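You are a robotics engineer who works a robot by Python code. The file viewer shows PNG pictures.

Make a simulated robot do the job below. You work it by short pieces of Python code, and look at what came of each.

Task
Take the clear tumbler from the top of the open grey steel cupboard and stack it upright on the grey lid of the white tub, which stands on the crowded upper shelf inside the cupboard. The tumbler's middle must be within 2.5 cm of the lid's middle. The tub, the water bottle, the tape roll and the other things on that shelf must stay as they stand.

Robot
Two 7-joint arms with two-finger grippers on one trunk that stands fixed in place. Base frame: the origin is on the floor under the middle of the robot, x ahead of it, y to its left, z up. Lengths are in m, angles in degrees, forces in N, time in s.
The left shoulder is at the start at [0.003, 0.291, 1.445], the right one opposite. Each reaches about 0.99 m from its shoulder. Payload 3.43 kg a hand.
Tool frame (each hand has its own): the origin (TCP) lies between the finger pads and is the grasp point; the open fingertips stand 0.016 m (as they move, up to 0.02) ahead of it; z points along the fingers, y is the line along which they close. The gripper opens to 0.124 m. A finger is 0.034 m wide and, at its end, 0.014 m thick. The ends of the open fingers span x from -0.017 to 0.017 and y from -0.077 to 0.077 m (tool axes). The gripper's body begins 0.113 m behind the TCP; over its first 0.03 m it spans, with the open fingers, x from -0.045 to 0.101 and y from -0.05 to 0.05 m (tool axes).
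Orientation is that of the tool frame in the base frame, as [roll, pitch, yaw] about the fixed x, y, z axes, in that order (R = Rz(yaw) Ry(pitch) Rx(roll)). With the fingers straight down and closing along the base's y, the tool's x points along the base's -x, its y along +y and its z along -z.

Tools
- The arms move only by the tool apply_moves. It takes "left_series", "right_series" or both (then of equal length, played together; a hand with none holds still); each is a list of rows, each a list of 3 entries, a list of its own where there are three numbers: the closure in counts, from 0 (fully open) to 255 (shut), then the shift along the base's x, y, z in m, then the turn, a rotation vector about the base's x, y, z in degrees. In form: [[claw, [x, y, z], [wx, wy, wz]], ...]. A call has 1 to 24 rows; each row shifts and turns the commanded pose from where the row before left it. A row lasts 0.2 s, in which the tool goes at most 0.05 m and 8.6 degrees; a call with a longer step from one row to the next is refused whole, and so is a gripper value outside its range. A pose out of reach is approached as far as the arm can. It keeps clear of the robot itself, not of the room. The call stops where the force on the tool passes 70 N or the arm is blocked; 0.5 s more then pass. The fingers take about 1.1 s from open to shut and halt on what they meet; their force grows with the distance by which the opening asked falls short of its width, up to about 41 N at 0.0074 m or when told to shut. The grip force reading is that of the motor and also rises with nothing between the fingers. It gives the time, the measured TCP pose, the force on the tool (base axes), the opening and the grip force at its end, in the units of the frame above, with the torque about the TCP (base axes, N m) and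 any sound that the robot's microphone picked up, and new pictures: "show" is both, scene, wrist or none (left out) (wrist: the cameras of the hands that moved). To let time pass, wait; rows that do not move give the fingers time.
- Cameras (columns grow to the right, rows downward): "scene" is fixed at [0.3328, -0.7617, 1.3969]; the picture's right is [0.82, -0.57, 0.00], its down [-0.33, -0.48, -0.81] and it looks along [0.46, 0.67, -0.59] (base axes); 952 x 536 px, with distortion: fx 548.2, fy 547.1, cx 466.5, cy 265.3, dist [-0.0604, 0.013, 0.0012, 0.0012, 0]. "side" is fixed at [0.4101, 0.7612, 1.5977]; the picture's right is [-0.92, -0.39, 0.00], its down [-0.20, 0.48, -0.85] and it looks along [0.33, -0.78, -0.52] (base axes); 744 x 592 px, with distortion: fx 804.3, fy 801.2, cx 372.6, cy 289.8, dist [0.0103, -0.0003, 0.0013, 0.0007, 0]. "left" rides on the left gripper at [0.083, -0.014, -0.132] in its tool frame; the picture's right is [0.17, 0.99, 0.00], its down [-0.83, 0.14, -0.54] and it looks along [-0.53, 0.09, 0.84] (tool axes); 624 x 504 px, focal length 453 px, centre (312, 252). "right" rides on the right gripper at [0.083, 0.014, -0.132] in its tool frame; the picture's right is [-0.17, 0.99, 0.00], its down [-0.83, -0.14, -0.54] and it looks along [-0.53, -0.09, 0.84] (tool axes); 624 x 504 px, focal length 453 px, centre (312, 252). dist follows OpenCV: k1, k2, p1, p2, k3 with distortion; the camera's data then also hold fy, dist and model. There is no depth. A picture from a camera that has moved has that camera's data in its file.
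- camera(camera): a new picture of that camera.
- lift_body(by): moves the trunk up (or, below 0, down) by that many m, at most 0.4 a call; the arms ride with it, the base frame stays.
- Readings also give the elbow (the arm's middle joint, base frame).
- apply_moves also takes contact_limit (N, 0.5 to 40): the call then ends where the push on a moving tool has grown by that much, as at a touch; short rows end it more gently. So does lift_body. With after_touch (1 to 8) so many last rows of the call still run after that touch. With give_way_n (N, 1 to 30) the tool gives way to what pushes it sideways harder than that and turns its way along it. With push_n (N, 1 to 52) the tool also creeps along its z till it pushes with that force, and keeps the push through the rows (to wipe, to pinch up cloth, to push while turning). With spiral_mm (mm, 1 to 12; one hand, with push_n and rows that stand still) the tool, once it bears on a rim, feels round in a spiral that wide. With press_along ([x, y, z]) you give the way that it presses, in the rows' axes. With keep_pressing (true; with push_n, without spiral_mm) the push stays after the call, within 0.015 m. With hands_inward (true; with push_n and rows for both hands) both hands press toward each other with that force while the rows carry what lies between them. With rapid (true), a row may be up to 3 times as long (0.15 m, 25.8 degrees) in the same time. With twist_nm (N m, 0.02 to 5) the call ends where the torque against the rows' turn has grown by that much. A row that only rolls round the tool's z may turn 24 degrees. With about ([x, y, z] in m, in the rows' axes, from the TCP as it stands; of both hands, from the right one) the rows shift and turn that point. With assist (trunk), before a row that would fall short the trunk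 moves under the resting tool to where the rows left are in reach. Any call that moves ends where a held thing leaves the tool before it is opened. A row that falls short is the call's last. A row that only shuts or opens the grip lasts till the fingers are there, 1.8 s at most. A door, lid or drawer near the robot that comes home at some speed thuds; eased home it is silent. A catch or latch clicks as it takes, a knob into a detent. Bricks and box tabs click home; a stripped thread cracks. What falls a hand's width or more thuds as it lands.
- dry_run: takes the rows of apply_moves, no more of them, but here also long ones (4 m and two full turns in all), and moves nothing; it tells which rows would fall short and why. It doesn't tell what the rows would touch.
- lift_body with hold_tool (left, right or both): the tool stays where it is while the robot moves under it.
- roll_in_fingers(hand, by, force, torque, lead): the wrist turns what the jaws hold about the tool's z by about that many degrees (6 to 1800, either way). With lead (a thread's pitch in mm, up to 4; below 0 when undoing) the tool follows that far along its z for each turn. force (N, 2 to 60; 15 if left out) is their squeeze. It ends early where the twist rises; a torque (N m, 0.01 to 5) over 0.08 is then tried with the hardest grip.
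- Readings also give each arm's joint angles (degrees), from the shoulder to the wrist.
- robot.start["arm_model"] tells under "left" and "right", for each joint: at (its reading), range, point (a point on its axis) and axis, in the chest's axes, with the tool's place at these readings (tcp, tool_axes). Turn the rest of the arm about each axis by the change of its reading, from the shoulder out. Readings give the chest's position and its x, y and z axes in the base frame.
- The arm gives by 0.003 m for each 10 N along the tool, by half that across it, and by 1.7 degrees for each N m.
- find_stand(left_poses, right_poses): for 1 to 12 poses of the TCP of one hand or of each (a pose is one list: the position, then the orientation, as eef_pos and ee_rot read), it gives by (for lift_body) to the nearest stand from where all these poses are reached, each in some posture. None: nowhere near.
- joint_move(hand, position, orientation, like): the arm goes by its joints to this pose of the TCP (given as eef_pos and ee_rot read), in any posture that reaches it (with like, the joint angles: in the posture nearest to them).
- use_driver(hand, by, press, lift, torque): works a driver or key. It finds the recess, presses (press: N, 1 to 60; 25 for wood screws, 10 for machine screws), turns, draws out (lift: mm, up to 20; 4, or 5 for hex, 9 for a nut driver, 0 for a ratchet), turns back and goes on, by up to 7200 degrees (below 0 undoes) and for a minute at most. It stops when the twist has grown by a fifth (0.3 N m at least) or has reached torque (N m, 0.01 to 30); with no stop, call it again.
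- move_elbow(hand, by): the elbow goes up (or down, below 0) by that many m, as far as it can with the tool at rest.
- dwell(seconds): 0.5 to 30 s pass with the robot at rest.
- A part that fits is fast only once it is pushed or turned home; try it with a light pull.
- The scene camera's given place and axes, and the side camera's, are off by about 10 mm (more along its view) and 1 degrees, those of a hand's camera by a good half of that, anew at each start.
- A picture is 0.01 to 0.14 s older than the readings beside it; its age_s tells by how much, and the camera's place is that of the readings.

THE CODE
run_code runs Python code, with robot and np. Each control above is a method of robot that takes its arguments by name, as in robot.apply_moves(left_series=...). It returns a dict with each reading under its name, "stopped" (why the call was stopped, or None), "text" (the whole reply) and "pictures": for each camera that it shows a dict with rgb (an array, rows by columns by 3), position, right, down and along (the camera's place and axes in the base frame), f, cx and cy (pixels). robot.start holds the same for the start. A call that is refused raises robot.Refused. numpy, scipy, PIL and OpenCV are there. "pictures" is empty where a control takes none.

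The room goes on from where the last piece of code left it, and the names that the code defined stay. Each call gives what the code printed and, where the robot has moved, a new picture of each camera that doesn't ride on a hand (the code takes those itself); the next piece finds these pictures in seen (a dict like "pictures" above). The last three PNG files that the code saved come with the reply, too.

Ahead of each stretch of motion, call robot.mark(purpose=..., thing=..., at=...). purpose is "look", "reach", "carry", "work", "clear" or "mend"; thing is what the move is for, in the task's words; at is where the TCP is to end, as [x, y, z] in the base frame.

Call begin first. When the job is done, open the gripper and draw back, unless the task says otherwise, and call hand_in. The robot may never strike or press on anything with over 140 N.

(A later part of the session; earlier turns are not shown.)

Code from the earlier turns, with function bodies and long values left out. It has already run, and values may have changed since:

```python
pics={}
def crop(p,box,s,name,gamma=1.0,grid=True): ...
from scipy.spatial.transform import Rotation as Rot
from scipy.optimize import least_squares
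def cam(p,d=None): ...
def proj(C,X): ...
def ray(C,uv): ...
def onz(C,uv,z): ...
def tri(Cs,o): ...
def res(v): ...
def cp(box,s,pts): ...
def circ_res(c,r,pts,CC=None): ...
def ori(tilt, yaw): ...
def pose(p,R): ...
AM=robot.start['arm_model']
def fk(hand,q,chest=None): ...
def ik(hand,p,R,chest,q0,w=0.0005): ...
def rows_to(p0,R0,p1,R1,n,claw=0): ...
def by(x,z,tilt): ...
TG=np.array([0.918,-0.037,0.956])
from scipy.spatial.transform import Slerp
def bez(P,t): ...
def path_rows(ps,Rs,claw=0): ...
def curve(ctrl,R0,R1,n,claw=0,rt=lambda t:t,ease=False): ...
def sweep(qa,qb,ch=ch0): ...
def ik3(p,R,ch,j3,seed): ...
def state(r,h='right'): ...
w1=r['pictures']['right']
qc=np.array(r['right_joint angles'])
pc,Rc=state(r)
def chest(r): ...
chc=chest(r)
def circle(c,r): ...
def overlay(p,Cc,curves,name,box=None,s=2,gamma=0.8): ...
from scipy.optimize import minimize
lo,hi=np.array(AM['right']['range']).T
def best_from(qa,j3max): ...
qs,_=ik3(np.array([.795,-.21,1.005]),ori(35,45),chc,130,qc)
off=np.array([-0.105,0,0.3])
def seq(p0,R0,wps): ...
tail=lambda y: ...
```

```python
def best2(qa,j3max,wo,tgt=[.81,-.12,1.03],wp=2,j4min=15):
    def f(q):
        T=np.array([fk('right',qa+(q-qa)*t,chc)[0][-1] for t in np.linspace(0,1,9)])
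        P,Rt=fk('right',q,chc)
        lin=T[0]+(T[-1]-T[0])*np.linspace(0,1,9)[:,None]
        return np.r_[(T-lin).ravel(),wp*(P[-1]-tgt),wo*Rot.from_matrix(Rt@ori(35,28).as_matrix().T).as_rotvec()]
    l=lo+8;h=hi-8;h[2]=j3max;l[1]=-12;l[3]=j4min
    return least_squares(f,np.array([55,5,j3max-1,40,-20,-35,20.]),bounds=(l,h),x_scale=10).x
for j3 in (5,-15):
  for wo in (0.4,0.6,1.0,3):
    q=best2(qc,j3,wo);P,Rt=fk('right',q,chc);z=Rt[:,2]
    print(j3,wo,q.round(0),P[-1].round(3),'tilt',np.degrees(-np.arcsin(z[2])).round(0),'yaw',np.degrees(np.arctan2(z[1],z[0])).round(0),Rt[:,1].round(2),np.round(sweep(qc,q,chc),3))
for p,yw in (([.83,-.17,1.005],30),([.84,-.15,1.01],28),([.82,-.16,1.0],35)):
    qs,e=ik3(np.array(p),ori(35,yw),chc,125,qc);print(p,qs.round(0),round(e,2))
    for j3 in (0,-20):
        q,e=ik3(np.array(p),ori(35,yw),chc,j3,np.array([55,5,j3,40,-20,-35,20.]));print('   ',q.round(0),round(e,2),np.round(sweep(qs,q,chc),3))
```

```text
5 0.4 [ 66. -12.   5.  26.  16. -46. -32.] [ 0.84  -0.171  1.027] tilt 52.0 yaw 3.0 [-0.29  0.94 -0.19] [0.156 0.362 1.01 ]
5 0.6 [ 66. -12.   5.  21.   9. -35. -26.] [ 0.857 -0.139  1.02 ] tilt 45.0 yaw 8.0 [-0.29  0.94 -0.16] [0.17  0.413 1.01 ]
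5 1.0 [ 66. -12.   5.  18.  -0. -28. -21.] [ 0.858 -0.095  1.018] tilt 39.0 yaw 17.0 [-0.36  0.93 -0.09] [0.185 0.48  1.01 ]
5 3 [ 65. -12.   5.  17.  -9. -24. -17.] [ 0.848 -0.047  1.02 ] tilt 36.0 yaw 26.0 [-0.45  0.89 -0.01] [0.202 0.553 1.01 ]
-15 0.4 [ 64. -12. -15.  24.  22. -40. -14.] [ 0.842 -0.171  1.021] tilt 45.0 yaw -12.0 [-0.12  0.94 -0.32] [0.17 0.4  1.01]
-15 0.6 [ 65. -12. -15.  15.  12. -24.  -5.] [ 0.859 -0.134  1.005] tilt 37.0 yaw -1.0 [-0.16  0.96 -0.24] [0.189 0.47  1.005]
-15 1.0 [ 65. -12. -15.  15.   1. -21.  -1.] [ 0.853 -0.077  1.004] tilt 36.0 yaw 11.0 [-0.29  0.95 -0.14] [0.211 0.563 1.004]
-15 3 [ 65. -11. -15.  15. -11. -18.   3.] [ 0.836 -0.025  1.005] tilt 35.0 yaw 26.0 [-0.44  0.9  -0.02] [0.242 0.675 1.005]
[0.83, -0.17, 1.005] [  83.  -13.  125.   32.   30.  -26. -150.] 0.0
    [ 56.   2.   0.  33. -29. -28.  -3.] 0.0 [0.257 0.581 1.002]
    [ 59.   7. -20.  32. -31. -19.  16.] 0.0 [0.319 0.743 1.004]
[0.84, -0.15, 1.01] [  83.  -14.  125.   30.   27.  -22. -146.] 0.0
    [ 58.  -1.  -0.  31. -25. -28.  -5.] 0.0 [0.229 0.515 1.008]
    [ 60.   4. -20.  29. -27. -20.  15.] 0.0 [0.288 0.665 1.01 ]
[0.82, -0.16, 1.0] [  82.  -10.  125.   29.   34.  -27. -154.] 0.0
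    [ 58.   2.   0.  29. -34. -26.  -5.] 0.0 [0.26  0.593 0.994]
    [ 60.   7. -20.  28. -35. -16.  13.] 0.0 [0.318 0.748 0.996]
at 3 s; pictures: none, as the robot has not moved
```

```python
def jac(q,ch):
    P,Rt=fk('right',q,ch);J=np.zeros((6,7))
    for i in range(7):
        d=q.copy();d[i]+=0.01;P2,R2=fk('right',d,ch)
        J[:3,i]=(P2[-1]-P[-1])/0.01;J[3:,i]=Rot.from_matrix(R2@Rt.T).as_rotvec()/0.01
    return P[-1],Rt,J
def track(q,p0,R0,p1,R1,ch,n=20):
    sl=Slerp([0,1],Rot.concatenate([R0,R1]));L=[]
    for t in np.linspace(0,1,n+1)[1:]:
        for _ in range(2):
            p,Rt,J=jac(q,ch);e=np.r_[p0+(p1-p0)*t-p,Rot.from_matrix(sl(t).as_matrix()@Rt.T).as_rotvec()]
            q=q+np.linalg.pinv(J)@e
        L.append(q)
    return np.array(L)
for p,yw in (([.80,-.22,1.01],38),([.80,-.225,1.01],40),([.80,-.24,1.01],35),([.81,-.23,1.01],33),([.81,-.25,1.01],30),([.82,-.25,1.01],25),([.80,-.28,1.01],25)):
    p=np.array(p);R=ori(35,yw);q=qc.copy();L=[]
    for j3 in range(130,-21,-10):
        q,e=ik3(p,R,chc,j3,q);L.append(np.r_[q,e,fk('right',q,chc)[0][3][2]])
    L=np.array(L);ql=L[L[:,-1].argmin(),:7]
    print(p,yw,'min j2',L[:,1].min().round(1),'err',L[:,7].max().round(2),'lowest',ql.round(0),L[:,-1].min().round(3))
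    A=track(ql,p,R,p+off,R,chc);print('    lift',A[-1].round(0),A[:,1].min().round(0))
    A=track(A[-1],p+off,R,TG+off,ori(35,35),chc);print('    grasp',A[-1].round(0),A[:,1].min().round(0))
```

```text
[ 0.8  -0.22  1.01] 38 min j2 -16.8 err 0.0 lowest [ 54.  -1.  30.  38. -38. -46. -28.] 1.207
    lift [  86.  -31.   86.   88.  -81. -116.  -12.] -31.0
    grasp [ 64. -10.   2.  59. -40. -61.  13.] -30.0
[ 0.8   -0.225  1.01 ] 40 min j2 -14.9 err 0.0 lowest [ 56.  -3.  40.  37. -34. -52. -40.] 1.216
    lift [  79.  -30.   73.   91.  -60. -112.  -26.] -30.0
    grasp [ 63. -14.   8.  61. -32. -65.   1.] -30.0
[ 0.8  -0.24  1.01] 35 min j2 -17.1 err 0.0 lowest [ 53.  -1.  30.  41. -38. -46. -26.] 1.199
    lift [  84.  -30.   83.   90.  -79. -115.  -12.] -30.0
    grasp [ 64. -10.   2.  59. -40. -61.  13.] -30.0
[ 0.81 -0.23  1.01] 33 min j2 -17.5 err 0.0 lowest [ 53.  -3.  30.  41. -33. -46. -29.] 1.202
    lift [  74.  -29.   65.   92.  -63. -106.  -14.] -29.0
    grasp [ 63. -13.   7.  60. -35. -64.   5.] -29.0
[ 0.81 -0.25  1.01] 30 min j2 -17.7 err 0.0 lowest [ 52.  -2.  30.  44. -32. -46. -27.] 1.196
    lift [  72.  -28.   62.   94.  -61. -105.  -14.] -28.0
    grasp [ 63. -13.   7.  60. -34. -64.   4.] -27.0
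[ 0.82 -0.25  1.01] 25 min j2 -18.9 err 0.0 lowest [ 51.  -1.  20.  44. -28. -40. -17.] 1.192
    lift [  67.  -25.   53.   93.  -62. -100.   -3.] -25.0
    grasp [ 63. -12.   6.  60. -36. -63.   7.] -24.0
[ 0.8  -0.28  1.01] 25 min j2 -19.6 err 0.0 lowest [ 47.   2.  20.  50. -34. -42. -12.] 1.175
    lift [  81.  -28.   79.   93.  -86. -112.    1.] -28.0
    grasp [ 65.  -8.  -2.  58. -43. -58.  19.] -27.0
at 3 s; pictures: none, as the robot has not moved
```

```python
def desc(q):
    P,Rt=fk('right',q,chc);z=Rt[:,2]
    return f"{q.round(0)} tcp {P[-1].round(3)} tilt {np.degrees(-np.arcsin(z[2])):.0f} yaw {np.degrees(np.arctan2(z[1],z[0])):.0f} roll {np.degrees(np.arcsin(Rt[2,1])):.0f}"
def seg(qa,qb,n=7): return np.array([fk('right',qa+(qb-qa)*t,chc)[0][-1] for t in np.linspace(0,1,n)])
tg=np.array([.79,-.13,1.17])
for j3 in (0,-20):
  for wo in (0.3,0.8):
    def f1(q):
        T=seg(qc,q,9);P,Rt=fk('right',q,chc)
        return np.r_[3*np.diff(T,axis=0).ravel(),1.5*(P[-1]-tg),wo*Rot.from_matrix(Rt@ori(35,25).as_matrix().T).as_rotvec()]
    l=lo+8;h=hi-8;h[2]=j3;l[1]=-12
    q=least_squares(f1,np.array([55,5,j3-1,40,-20,-35,20.]),bounds=(l,h),x_scale=10).x
    print('one',desc(q),np.round(sweep(qc,q,chc),3))
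for j3 in (-20,-35):
    qe,e=ik3(tg,ori(35,25),chc,j3,np.array([55,5,j3,60,-20,-35,20.]))
    def f2(q): return np.r_[np.diff(seg(qc,q),axis=0).ravel(),np.diff(seg(q,qe),axis=0).ravel(),0.15*Rot.from_matrix(fk('right',q,chc)[1]@ori(35,25).as_matrix().T).as_rotvec()]
    l=lo+8;h=hi-8;l[1]=-14
    qm=least_squares(f2,np.clip((qc+qe)/2,l+1,h-1),bounds=(l,h),x_scale=10).x
    print('two',desc(qm),np.round(sweep(qc,qm,chc),3));print('   ',desc(qe),np.round(sweep(qm,qe,chc),3),'direct',np.round(sweep(qc,qe,chc),3))
```

```text
one [ 73. -12.  -0.  43.  76. -88. -90.] tcp [ 0.738 -0.211  1.153] tilt 70 yaw 19 roll -2 [0.092 0.267 1.01 ]
one [ 69. -12.  -0.  32.  17. -49. -25.] tcp [ 0.872 -0.165  1.117] tilt 46 yaw 1 roll -11 [0.159 0.408 1.01 ]
one [ 71. -12. -20.  40.  76. -85. -71.] tcp [ 0.74  -0.214  1.15 ] tilt 66 yaw -29 roll -16 [0.108 0.3   1.01 ]
one [ 68. -12. -20.  19.  16. -30.  -1.] tcp [ 0.881 -0.144  1.072] tilt 35 yaw -6 roll -15 [0.188 0.465 1.01 ]
two [ 67. -14.  21.  39.  22. -55. -52.] tcp [ 0.847 -0.202  1.093] tilt 51 yaw 12 roll -6 [0.116 0.292 1.01 ]
    [ 55.  10. -20.  71. -42. -48.  42.] tcp [ 0.79 -0.13  1.17] tilt 35 yaw 25 roll 0 [0.111 0.277 1.093] direct [0.459 1.113 1.01 ]
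two [ 67. -14. -14.  22.  34. -34. -18.] tcp [ 0.858 -0.201  1.075] tilt 37 yaw -21 roll -22 [0.115 0.312 1.01 ]
    [ 61.  17. -35.  71. -42. -41.  57.] tcp [ 0.79 -0.13  1.17] tilt 35 yaw 25 roll 0 [0.102 0.266 1.075] direct [0.528 1.319 1.01 ]
at 3 s; pictures: none, as the robot has not moved
```

```python
hand_pts=np.array([[x,y,z] for x in (-.017,.017) for y in (-.077,-.06,.06,.077) for z in (.02,-.03,-.08)]+[[x,y,z] for x in (-.045,.101) for y in (-.05,.05) for z in (-.113,-.143)])
def clear(p,Rt):
    W=hand_pts@Rt.T+p
    dz=np.maximum(W[:,2]-0.995,0);dr=np.maximum(np.hypot(W[:,0]-.918,W[:,1]+.037)-.04,0)
    dc=np.hypot(np.maximum(0.781-W[:,0],0),np.maximum(W[:,2]-0.902,0))
    return np.hypot(dz,dr).min(),dc.min()
for j3,wo,tg in ((-10,0.6,[.78,-.13,1.12]),(-10,0.8,[.76,-.13,1.15]),(-5,0.7,[.76,-.12,1.12]),(-15,0.6,[.76,-.12,1.12])):
    tg=np.array(tg)
    def f1(q):
        T=seg(qc,q,9);P,Rt=fk('right',q,chc)
        return np.r_[3*np.diff(T,axis=0).ravel(),1.5*(P[-1]-tg),wo*Rot.from_matrix(Rt@ori(35,25).as_matrix().T).as_rotvec()]
    l=lo+8;h=hi-8;h[2]=j3;l[1]=-11
    q=least_squares(f1,np.array([55,5,j3-1,40,-20,-35,20.]),bounds=(l,h),x_scale=10).x
    cl=np.array([clear(fk('right',qc+(q-qc)*t,chc)[0][-1],fk('right',qc+(q-qc)*t,chc)[1]) for t in np.linspace(0,1,21)]).min(0)
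    print(desc(q),np.round(sweep(qc,q,chc),3),'clear',cl.round(3))
    P,Rt=fk('right',q,chc);p=P[-1];R=Rot.from_matrix(Rt)
    A=track(q,p,R,p+off,R,chc);print('    lift',A[-1].round(0),A[:,1].min().round(0))
    A=track(A[-1],p+off,R,TG+off,ori(35,18),chc);print('    grasp',A[-1].round(0),A[:,1].min().round(0))
    pp=np.array([.70,-.33,1.0]);A=track(A[-1],TG+off,ori(35,18),pp+off,ori(35,0),chc);print('    back',A[-1].round(0),A[:,1].min().round(0))
    p2=np.array([.69,-.41,.69]);A=track(A[-1],pp+off,ori(35,0),p2+off,ori(35,-5),chc);print('    down',A[-1].round(0),A[:,1].min().round(0),(fk('right',A[-1],chc)[0][3]-off).round(2))
    p3=np.array([.884,-.418,.645]);A=track(A[-1],p2+off,ori(35,-5),p3+off,ori(35,-5),chc);print('    place',A[-1].round(0),A[:,1].min().round(0))
```

```text
[ 66. -11. -10.  33.  27. -53. -25.] tcp [ 0.846 -0.201  1.083] tilt 49 yaw -14 roll -17 [0.143 0.372 1.01 ] clear [0.089 0.082]
    lift [  78.    5.  -41.   75.   52. -110.  -34.] -11.0
    grasp [ 60. -27.   6.  66.  27. -62. -40.] -27.0
    back [  42.   22.  -21.  125.   57. -104.  -28.] -26.0
    down [ 52. -37.  86. 104. -15. -61. -70.] -41.0 [ 0.34 -0.08  0.92]
    place [ 59. -16.  76.  54.   3. -34. -75.] -37.0
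[ 67. -11. -10.  27.  15. -41. -13.] tcp [ 0.873 -0.159  1.079] tilt 42 yaw -4 roll -13 [0.181 0.445 1.01 ] clear [0.053 0.082]
    lift [ 71.  -2. -27.  78.  33. -95. -22.] -11.0
    grasp [ 58. -22.  -1.  67.  18. -64. -26.] -22.0
    back [  38.   12.   -9.  126.   35. -103.  -21.] -21.0
    down [ 42. -35.  75. 104. -18. -60. -58.] -38.0 [ 0.31 -0.09  0.88]
    place [ 54. -15.  65.  54.   1. -34. -64.] -35.0
[ 66. -11.  -5.  30.  18. -47. -22.] tcp [ 0.86  -0.181  1.073] tilt 47 yaw -5 roll -14 [0.163 0.399 1.01 ] clear [0.069 0.082]
    lift [  73.   -0.  -29.   77.   40. -102.  -29.] -11.0
    grasp [ 59. -25.   2.  66.  23. -63. -33.] -25.0
    back [  40.   17.  -15.  125.   45. -103.  -25.] -24.0
    down [ 47. -37.  81. 104. -16. -61. -64.] -40.0 [ 0.33 -0.09  0.9 ]
    place [ 56. -16.  71.  54.   2. -34. -70.] -36.0
[ 65. -11. -15.  34.  29. -54. -22.] tcp [ 0.837 -0.196  1.081] tilt 48 yaw -18 roll -19 [0.152 0.383 1.01 ] clear [0.086 0.082]
    lift [  80.    6.  -47.   75.   54. -112.  -31.] -11.0
    grasp [ 60. -27.   6.  66.  27. -62. -40.] -27.0
    back [  42.   22.  -21.  125.   57. -104.  -28.] -26.0
    down [ 52. -37.  86. 104. -15. -61. -70.] -41.0 [ 0.34 -0.08  0.92]
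    place [ 59. -16.  76.  54.   3. -34. -75.] -37.0
at 3 s; pictures: none, as the robot has not moved
```

```python
def simjob(q,yg=25):
    P,Rt=fk('right',q,chc);p=P[-1];R=Rot.from_matrix(Rt);print(desc(q))
    def pr_(n,A): print('    ',n,A[-1].round(0),'min j2',A[:,1].min().round(0),'max|j5|',np.abs(A[:,4]).max().round(0),(fk('right',A[-1],chc)[0][3]-off).round(2))
    A=track(q,p,R,p+off,R,chc);pr_('lift',A)
    A=track(A[-1],p+off,R,TG+off,ori(35,yg),chc);pr_('grasp',A)
    pp=np.array([.70,-.33,1.0]);A=track(A[-1],TG+off,ori(35,yg),pp+off,ori(35,0),chc);pr_('back',A)
    p2=np.array([.69,-.41,.69]);A=track(A[-1],pp+off,ori(35,0),p2+off,ori(35,-5),chc);pr_('down',A)
    p3=np.array([.884,-.418,.645]);A=track(A[-1],p2+off,ori(35,-5),p3+off,ori(35,-5),chc);pr_('place',A)
for j3 in (-20,-45,-70):
    qe,e=ik3(np.array([.80,-.11,1.04]),ori(35,22),chc,j3,np.array([55,5,j3,60,-20,-35,20.]));simjob(qe,22)
    def f2(q): return np.r_[np.diff(seg(qc,q),axis=0).ravel(),np.diff(seg(q,qe),axis=0).ravel(),0.1*Rot.from_matrix(fk('right',q,chc)[1]@ori(35,25).as_matrix().T).as_rotvec()]
    l=lo+8;h=hi-8;l[1]=-14
    qm=least_squares(f2,np.clip((qc+qe)/2,l+1,h-1),bounds=(l,h),x_scale=10).x
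    print('   via',desc(qm),np.round(sweep(qc,qm,chc),3),np.round(sweep(qm,qe,chc),3))
```

```text
[ 48.   2. -20.  58. -19. -38.  20.] tcp [ 0.8  -0.11  1.04] tilt 35 yaw 22 roll 0
     lift [ 57. -24.  20.  97. -63. -95.  29.] min j2 -24.0 max|j5| 63.0 [ 0.4  -0.15  0.94]
     grasp [ 64.  -3. -19.  65. -31. -60.  35.] min j2 -22.0 max|j5| 63.0 [ 0.45 -0.26  0.96]
     back [  50.  -26.   40.  125.  -54. -104.    7.] min j2 -26.0 max|j5| 58.0 [ 0.37 -0.14  0.9 ]
     down [  7.  11.   9. 104. -15. -49.  17.] min j2 -26.0 max|j5| 59.0 [ 0.14 -0.37  0.77]
     place [ 38.  11.   1.  54.  -7. -31.  10.] min j2 11.0 max|j5| 14.0 [ 0.33 -0.36  0.84]
   via [ 55. -14.  99.  19. -45. -17. -98.] tcp [ 0.805 -0.199  1.001] tilt -1 yaw 7 roll -5 [0.082 0.182 0.978] [0.051 0.204 0.996]
[ 56.  12. -45.  58. -21. -31.  47.] tcp [ 0.8  -0.11  1.04] tilt 35 yaw 22 roll 0
     lift [ 70.  10. -20.  91. -92. -61. 100.] min j2 10.0 max|j5| 92.0 [ 0.46 -0.35  1.  ]
     grasp [ 72.   5. -38.  62. -42. -49.  61.] min j2 5.0 max|j5| 89.0 [ 0.47 -0.31  1.01]
     back [  61.   31.  -15.  120. -122.  -55.  145.] min j2 7.0 max|j5| 122.0 [ 0.4  -0.48  0.98]
     down [  7.  28.  -7. 104.  -9. -47.  37.] min j2 18.0 max|j5| 120.0 [ 0.14 -0.47  0.81]
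     place [ 40.  19. -16.  54.  -8. -29.  28.] min j2 19.0 max|j5| 9.0 [ 0.33 -0.41  0.86]
   via [  51.  -14.  101.   10.  -55.   -8. -105.] tcp [ 0.773 -0.177  1.013] tilt -8 yaw 2 roll -6 [0.076 0.209 0.974] [0.099 0.24  1.013]
[ 66.  18. -70.  58. -19. -25.  70.] tcp [ 0.8  -0.11  1.04] tilt 35 yaw 22 roll 0
     lift [ 83.  26. -51.  95. -74. -42. 112.] min j2 19.0 max|j5| 74.0 [ 0.46 -0.44  1.08]
     grasp [ 83.  12. -61.  62. -44. -36.  84.] min j2 12.0 max|j5| 72.0 [ 0.48 -0.34  1.07]
     back [ 76.  50. -46. 123. -92. -46. 145.] min j2 14.0 max|j5| 92.0 [ 0.36 -0.57  1.07]
     down [ 34.  58. -60. 104.   4. -46.  75.] min j2 51.0 max|j5| 89.0 [ 0.23 -0.6   0.95]
     place [ 52.  32. -60.  54.  -6. -25.  70.] min j2 32.0 max|j5| 6.0 [ 0.36 -0.47  0.92]
   via [ 55. -14. -61.  10.  53. -24.  32.] tcp [ 0.783 -0.213  1.017] tilt 8 yaw -27 roll -21 [0.123 0.27  1.01 ] [0.065 0.192 1.017]
at 3 s; pictures: none, as the robot has not moved
```

```python
def segR(qa,qb,n=7):
    o=[fk('right',qa+(qb-qa)*t,chc) for t in np.linspace(0,1,n)]
    return np.array([a[0][-1] for a in o]),[a[1] for a in o]
res2=[]
for j3,pe in ((-45,[.80,-.105,1.04]),(-55,[.80,-.105,1.04]),(-50,[.81,-.11,1.05])):
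  qe,e=ik3(np.array(pe),ori(35,22),chc,j3,np.array([55,5,j3,60,-20,-35,20.]))
  for wo in (0.15,0.3):
    for seed in ((qc+qe)/2,np.array([67,-12,-14,22,34,-34,-18.]),np.array([62,-12,70,20,-20,-30,-70.])):
        def f2(q): return np.r_[np.diff(seg(qc,q),axis=0).ravel(),np.diff(seg(q,qe),axis=0).ravel(),wo*Rot.from_matrix(fk('right',q,chc)[1]@ori(35,22).as_matrix().T).as_rotvec()]
        l=lo+8;h=hi-8;l[1]=-12;l[3]=14
        qm=least_squares(f2,np.clip(seed,l+1,h-1),bounds=(l,h),x_scale=10).x
        if any(np.abs(qm-a[0]).max()<2 for a in res2): continue
        cl=np.array([clear(p,Rt) for a,b in ((qc,qm),(qm,qe)) for p,Rt in zip(*segR(a,b,15))]).min(0)
        res2.append((qm,qe));print(len(res2)-1,j3,wo,desc(qm),np.round(sweep(qc,qm,chc),3),np.round(sweep(qm,qe,chc),3),cl.round(3))
```

```text
0 -45 0.15 [ 51. -12.  91.  15. -47. -15. -91.] tcp [ 0.787 -0.18   0.984] tilt -1 yaw 12 roll -3 [0.091 0.224 0.977] [0.112 0.277 0.984] [0.087 0.033]
1 -45 0.15 [ 62. -12. -18.  14.  32. -17.  -4.] tcp [ 0.843 -0.232  1.   ] tilt 29 yaw -21 roll -21 [0.13  0.307 1.   ] [0.077 0.224 1.   ] [0.05  0.048]
2 -45 0.3 [ 58. -12.  42.  39.  -8. -44. -50.] tcp [ 0.842 -0.208  1.014] tilt 35 yaw 25 roll 1 [0.143 0.312 1.01 ] [0.12  0.311 1.014] [0.086 0.081]
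3 -55 0.15 [ 50. -12.  91.  14. -51. -15. -91.] tcp [ 0.774 -0.172  0.987] tilt -4 yaw 12 roll -3 [0.09  0.235 0.976] [0.122 0.294 0.987] [0.088 0.032]
4 -55 0.15 [ 59. -12. -35.  14.  38. -19.  11.] tcp [ 0.825 -0.228  0.999] tilt 22 yaw -24 roll -21 [0.139 0.313 0.999] [0.073 0.211 0.999] [0.035 0.047]
5 -55 0.3 [ 58. -12.  38.  39.  -9. -44. -46.] tcp [ 0.841 -0.195  1.017] tilt 36 yaw 25 roll 2 [0.151 0.337 1.01 ] [0.139 0.337 1.017] [0.08  0.081]
6 -50 0.15 [ 51. -12.  93.  14. -49. -16. -93.] tcp [ 0.784 -0.174  0.991] tilt -3 yaw 12 roll -3 [0.086 0.221 0.978] [0.114 0.28  0.991] [0.088 0.035]
7 -50 0.15 [ 61. -12. -25.  14.  34. -18.   3.] tcp [ 0.839 -0.231  1.005] tilt 26 yaw -23 roll -21 [0.131 0.31  1.005] [0.077 0.218 1.005] [0.051 0.053]
at 3 s; pictures: none, as the robot has not moved
```

```python
YG=25;RG=ori(35,YG);hd=np.array([np.cos(np.radians(YG)),np.sin(np.radians(YG)),0])
P1=TG-0.13*hd+[0,0,0.085]
qe,e=ik3(P1,RG,chc,-50,np.array([55,5,-50,60,-20,-35,40.]))
def f2(q): return np.r_[np.diff(seg(qc,q),axis=0).ravel(),np.diff(seg(q,qe),axis=0).ravel(),0.17*Rot.from_matrix(fk('right',q,chc)[1]@RG.as_matrix().T).as_rotvec(),0.6*(fk('right',q,chc)[0][-1][2]-1.045)]
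l=lo+8;h=hi-8;l[1]=-12;l[3]=20;h[2]=-10
qm=least_squares(f2,np.array([62,-11,-20,22,34,-25,0.]),bounds=(l,h),x_scale=10).x
cl=np.array([clear(p,Rt) for a,b in ((qc,qm),(qm,qe)) for p,Rt in zip(*segR(a,b,15))]).min(0)
print(desc(qm),desc(qe),np.round(sweep(qc,qm,chc),3),np.round(sweep(qm,qe,chc),3),cl.round(3),sep='\n')
assert cl.min()>0.05 and sweep(qc,qm,chc)[0]<0.18
Pm,Rm=fk('right',qm,chc)
robot.mark(purpose='reach',thing='clear tumbler',at=[0.918,-0.037,0.956])
r=robot.joint_move(hand='right',position=Pm[-1].tolist(),orientation=Rot.from_matrix(Rm).as_euler('xyz',degrees=True).tolist(),like=qm.tolist())
print(r['text'])
qn=np.array(r['right_joint angles'])
if r['stopped'] is None and np.abs(qn-qm).max()<20:
    r=robot.joint_move(hand='right',position=P1.tolist(),orientation=RG.as_euler('xyz',degrees=True).tolist(),like=qe.tolist())
    print(r['text'])
```

```text
[ 64. -12. -10.  21.  25. -28. -16.] tcp [ 0.858 -0.202  1.026] tilt 37 yaw -15 roll -19
[ 59.  12. -50.  56. -23. -27.  51.] tcp [ 0.8   -0.092  1.041] tilt 35 yaw 25 roll 0
[0.146 0.347 1.01 ]
[0.092 0.252 1.026]
[0.059 0.075]
time_s: 9.0
left_eef_pos: [0.5467, 0.0971, 1.1291]
left_ee_rot: [-180.0, 0.0, -179.9]
left_contact_force: [-0.2, 0.3, 0.1]
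left_torque: [0.02, 0.0, 0.02]
left_grip_width: 0.124
left_finger_force: 0.1
left_joint angles: [102.5, 9.6, -99.2, 74.0, -83.7, 7.7, 154.4]
left_elbow: [0.3868, 0.325, 1.4792]
right_eef_pos: [0.8571, -0.2013, 1.025]
right_ee_rot: [-152.0, 46.4, -158.5]
right_contact_force: [-0.7, -0.9, 0.9]
right_torque: [0.02, 0.0, 0.02]
right_grip_width: 0.1243
right_finger_force: 0.1
right_joint angles: [63.8, -12.4, -8.2, 21.8, 26.3, -28.4, -18.1]
right_elbow: [0.3365, -0.2041, 1.2688]
trunk travel left (down, up): [-0.591, 0.0]
chest position: [-0.0163, -0.0003, 1.4477]
chest axes: [[0.9932, 0.0, -0.1168], [0.0, 1.0, -0.0001], [0.1168, 0.0001, 0.9932]]
time_s: 11.5
left_eef_pos: [0.5466, 0.0969, 1.1293]
left_ee_rot: [-180.0, 0.0, -179.9]
left_contact_force: [-0.4, -0.9, 0.5]
left_torque: [-0.02, 0.0, -0.01]
left_grip_width: 0.124
left_finger_force: 0.1
left_joint angles: [102.3, 9.5, -99.2, 73.8, -83.6, 7.8, 154.2]
left_elbow: [0.3867, 0.3193, 1.4769]
right_eef_pos: [0.7993, -0.0931, 1.0399]
right_ee_rot: [-179.8, 55.2, -155.1]
right_contact_force: [-0.9, -0.6, -0.4]
right_torque: [-0.02, 0.02, 0.01]
right_grip_width: 0.1243
right_finger_force: 0.1
right_joint angles: [58.4, 12.6, -50.3, 56.1, -22.3, -27.5, 50.9]
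right_elbow: [0.3134, -0.3525, 1.228]
trunk travel left (down, up): [-0.591, 0.0]
chest position: [-0.0165, 0.0003, 1.4483]
chest axes: [[0.9935, 0.0, -0.1136], [0.0, 1.0, -0.0001], [0.1136, 0.0001, 0.9935]]
at 12 s; pictures: scene, side
```

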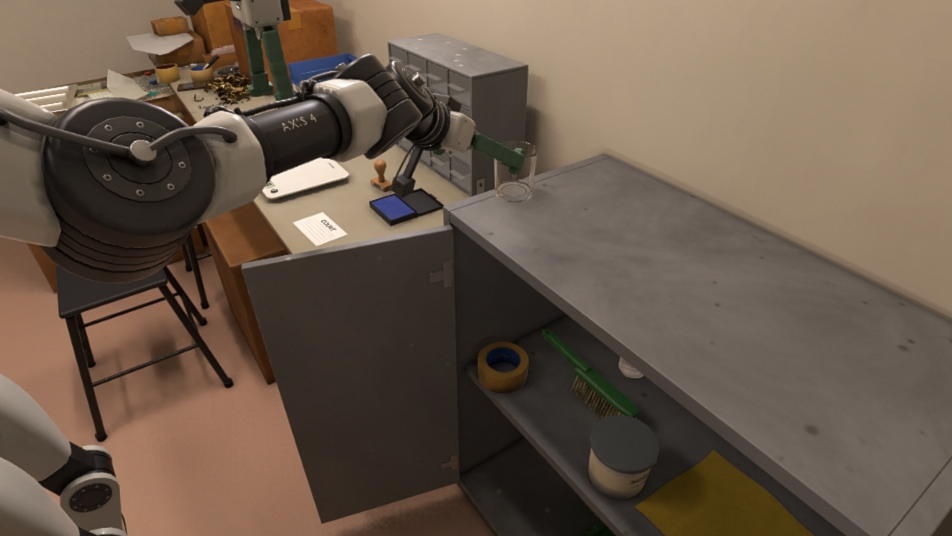

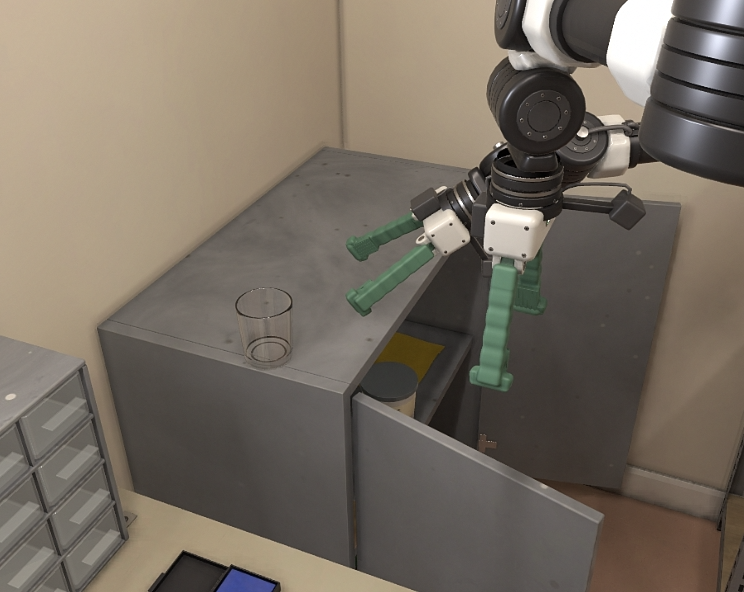

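```python
robot.mark(purpose='reach',thing='clear tumbler',at=[0.918,-0.037,0.956])
r=robot.lift_body(by=-0.18,hold_tool='both');print(r['text'])
w2=robot.camera(camera='right')['pictures']['right']
crop(w2,(200,20,440,260),5,'a.png',0.8)
```

```text
time_s: 14.9
left_eef_pos: [0.5477, 0.0969, 1.1283]
left_ee_rot: [-180.0, 0.0, -179.9]
left_contact_force: [0.3, -0.7, 0.6]
left_torque: [0.0, -0.01, 0.01]
left_grip_width: 0.124
left_finger_force: 0.1
left_joint angles: [152.2, 13.3, -102.1, 93.8, -83.8, 30.7, 168.7]
left_elbow: [0.4109, 0.3473, 1.4499]
right_eef_pos: [0.8002, -0.0922, 1.0433]
right_ee_rot: [-179.8, 55.3, -155.1]
right_contact_force: [0.0, 0.3, 0.1]
right_torque: [-0.01, 0.01, -0.03]
right_grip_width: 0.1243
right_finger_force: 0.1
right_joint angles: [83.2, 15.9, -31.2, 89.3, -58.7, -53.6, 74.8]
right_elbow: [0.4005, -0.3784, 1.0519]
trunk travel left (down, up): [-0.411, 0.18]
chest position: [0.0661, 0.0003, 1.2653]
chest axes: [[0.8646, 0.0, -0.5024], [0.0, 1.0, 0.0], [0.5024, 0.0, 0.8646]]
at 15 s; pictures: scene, side, a.png
```

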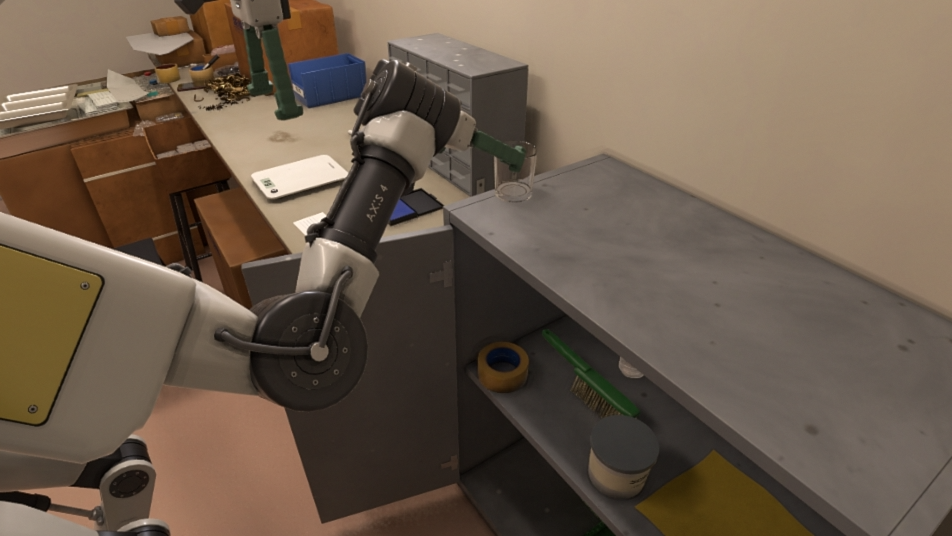

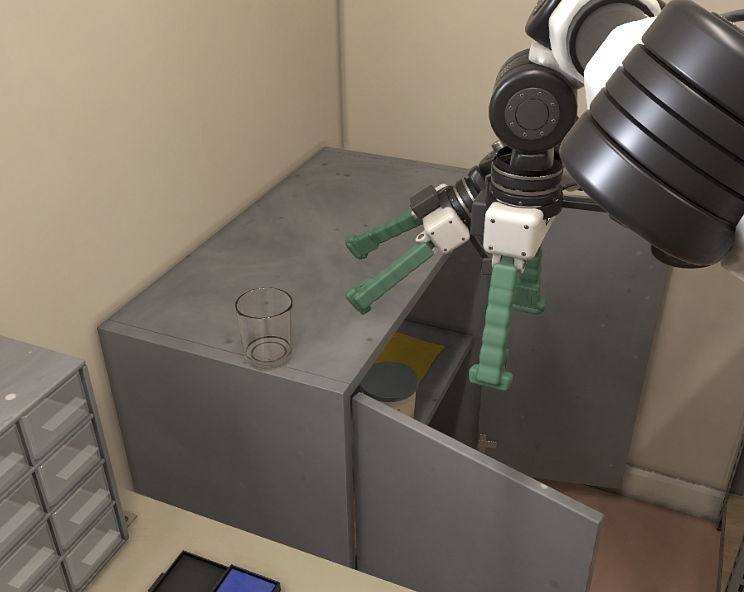

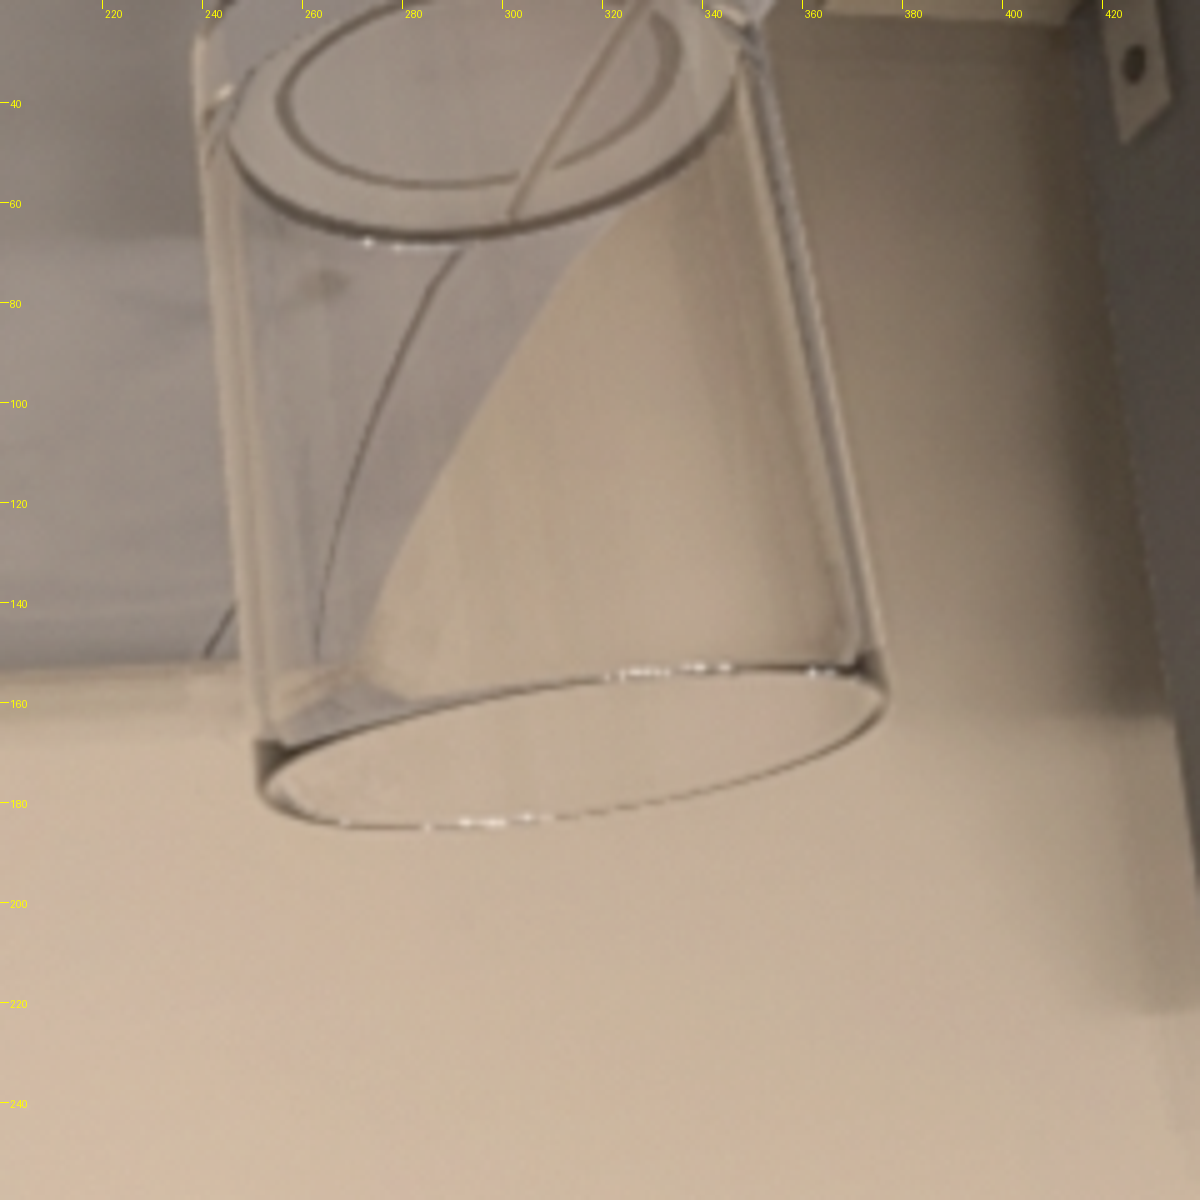

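```python
crop(w2,(0,0,624,504),2,'a.png',0.8)
s2p=seen['scene'];crop(s2p,(430,120,560,240),9,'b.png',0.9)
crop(w1,(240,90,440,190),6,'c.png',0.8)
```

```text
at 15 s; pictures: a.png, b.png, c.png
```

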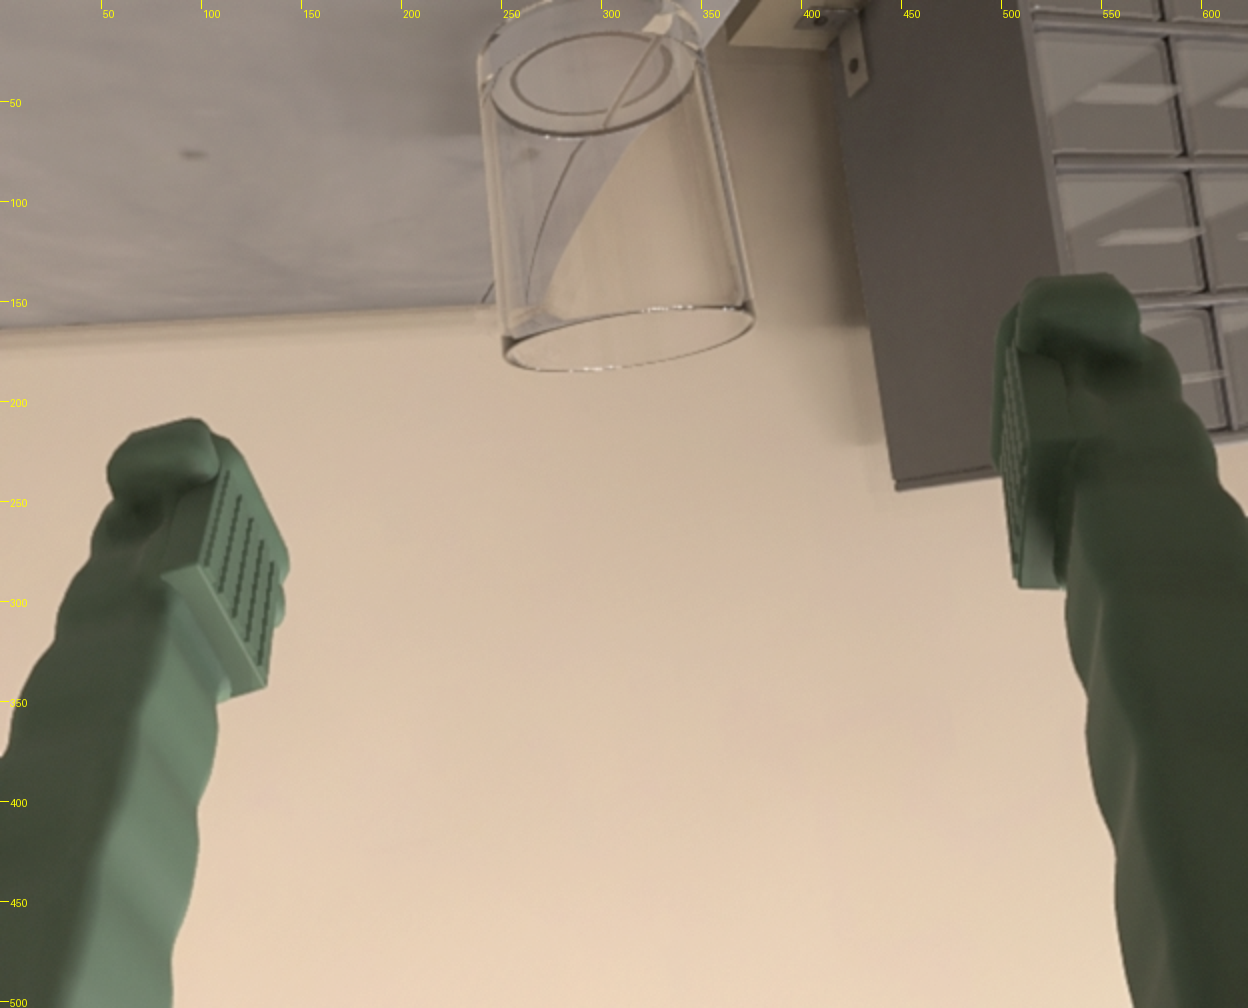

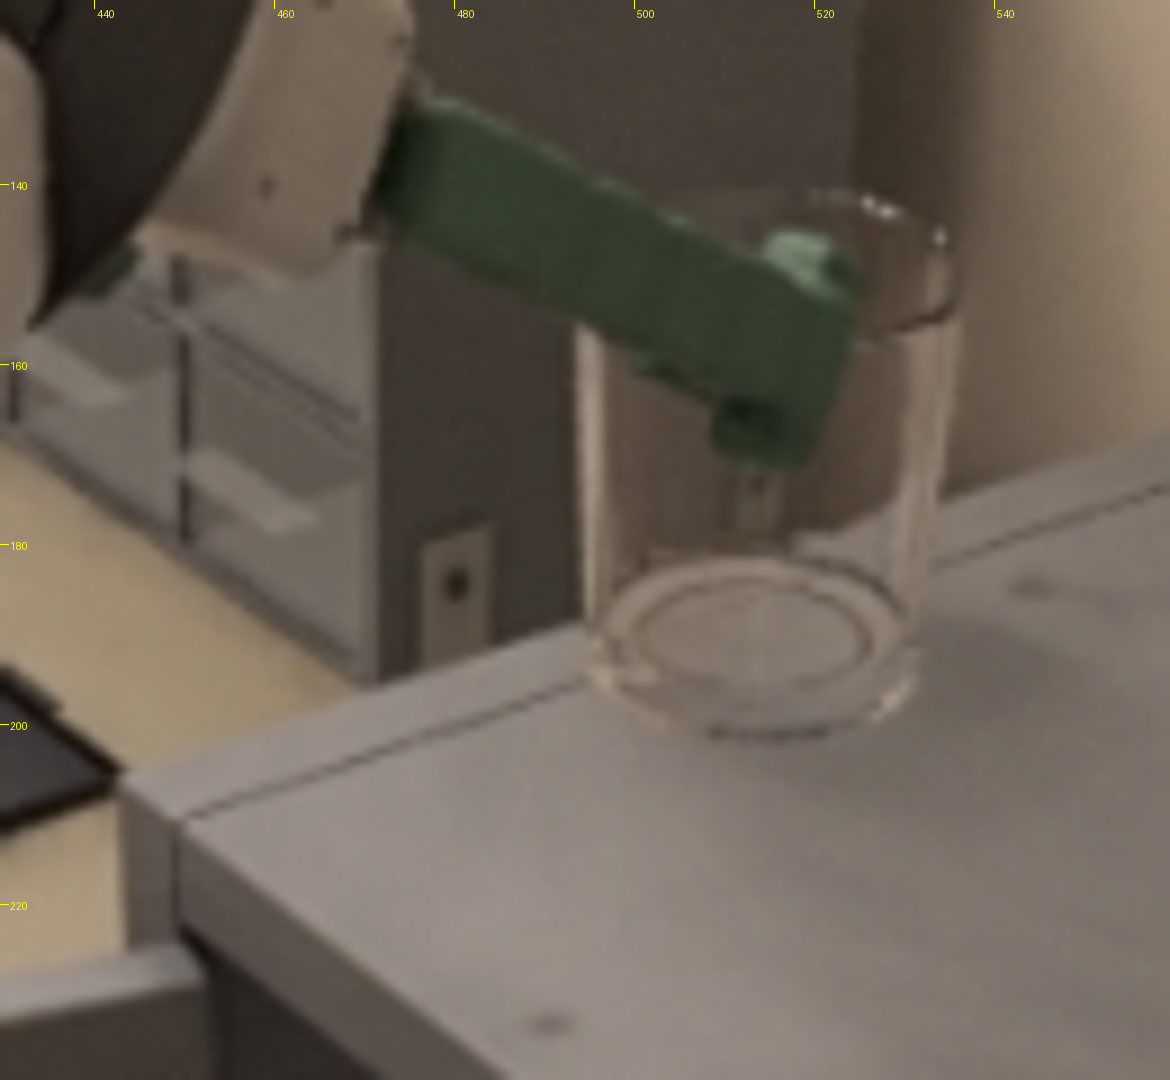

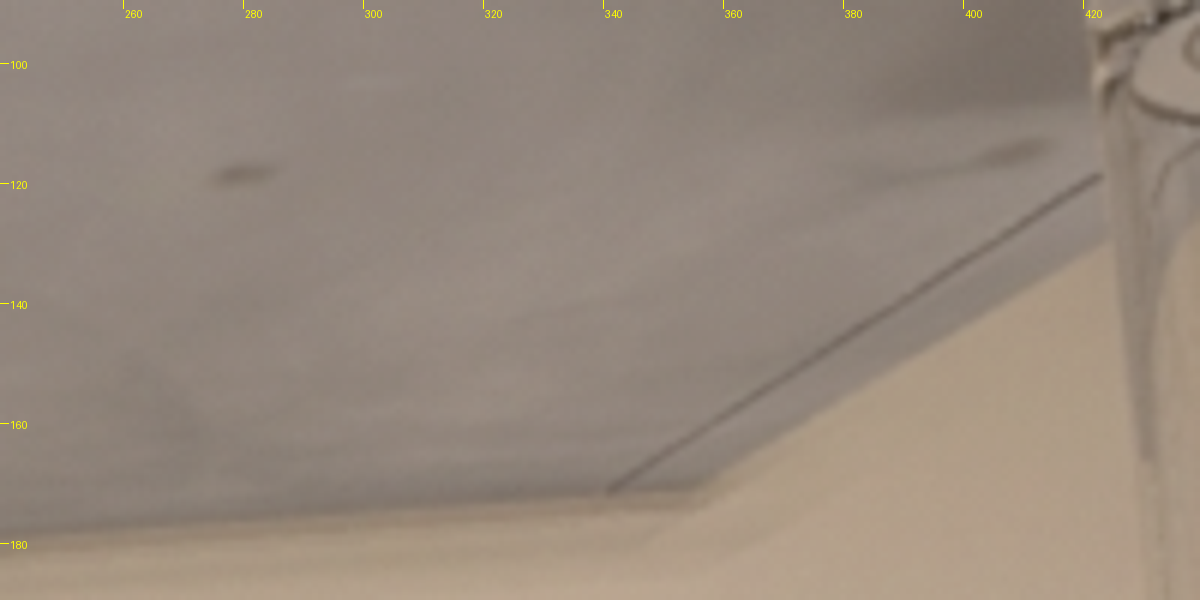

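```python
crop(w2,(40,190,180,370),6,'a.png',0.6)
crop(pics['right'],(470,120,610,310),6,'b.png',0.5)
```

```text
at 15 s; pictures: a.png, b.png
```

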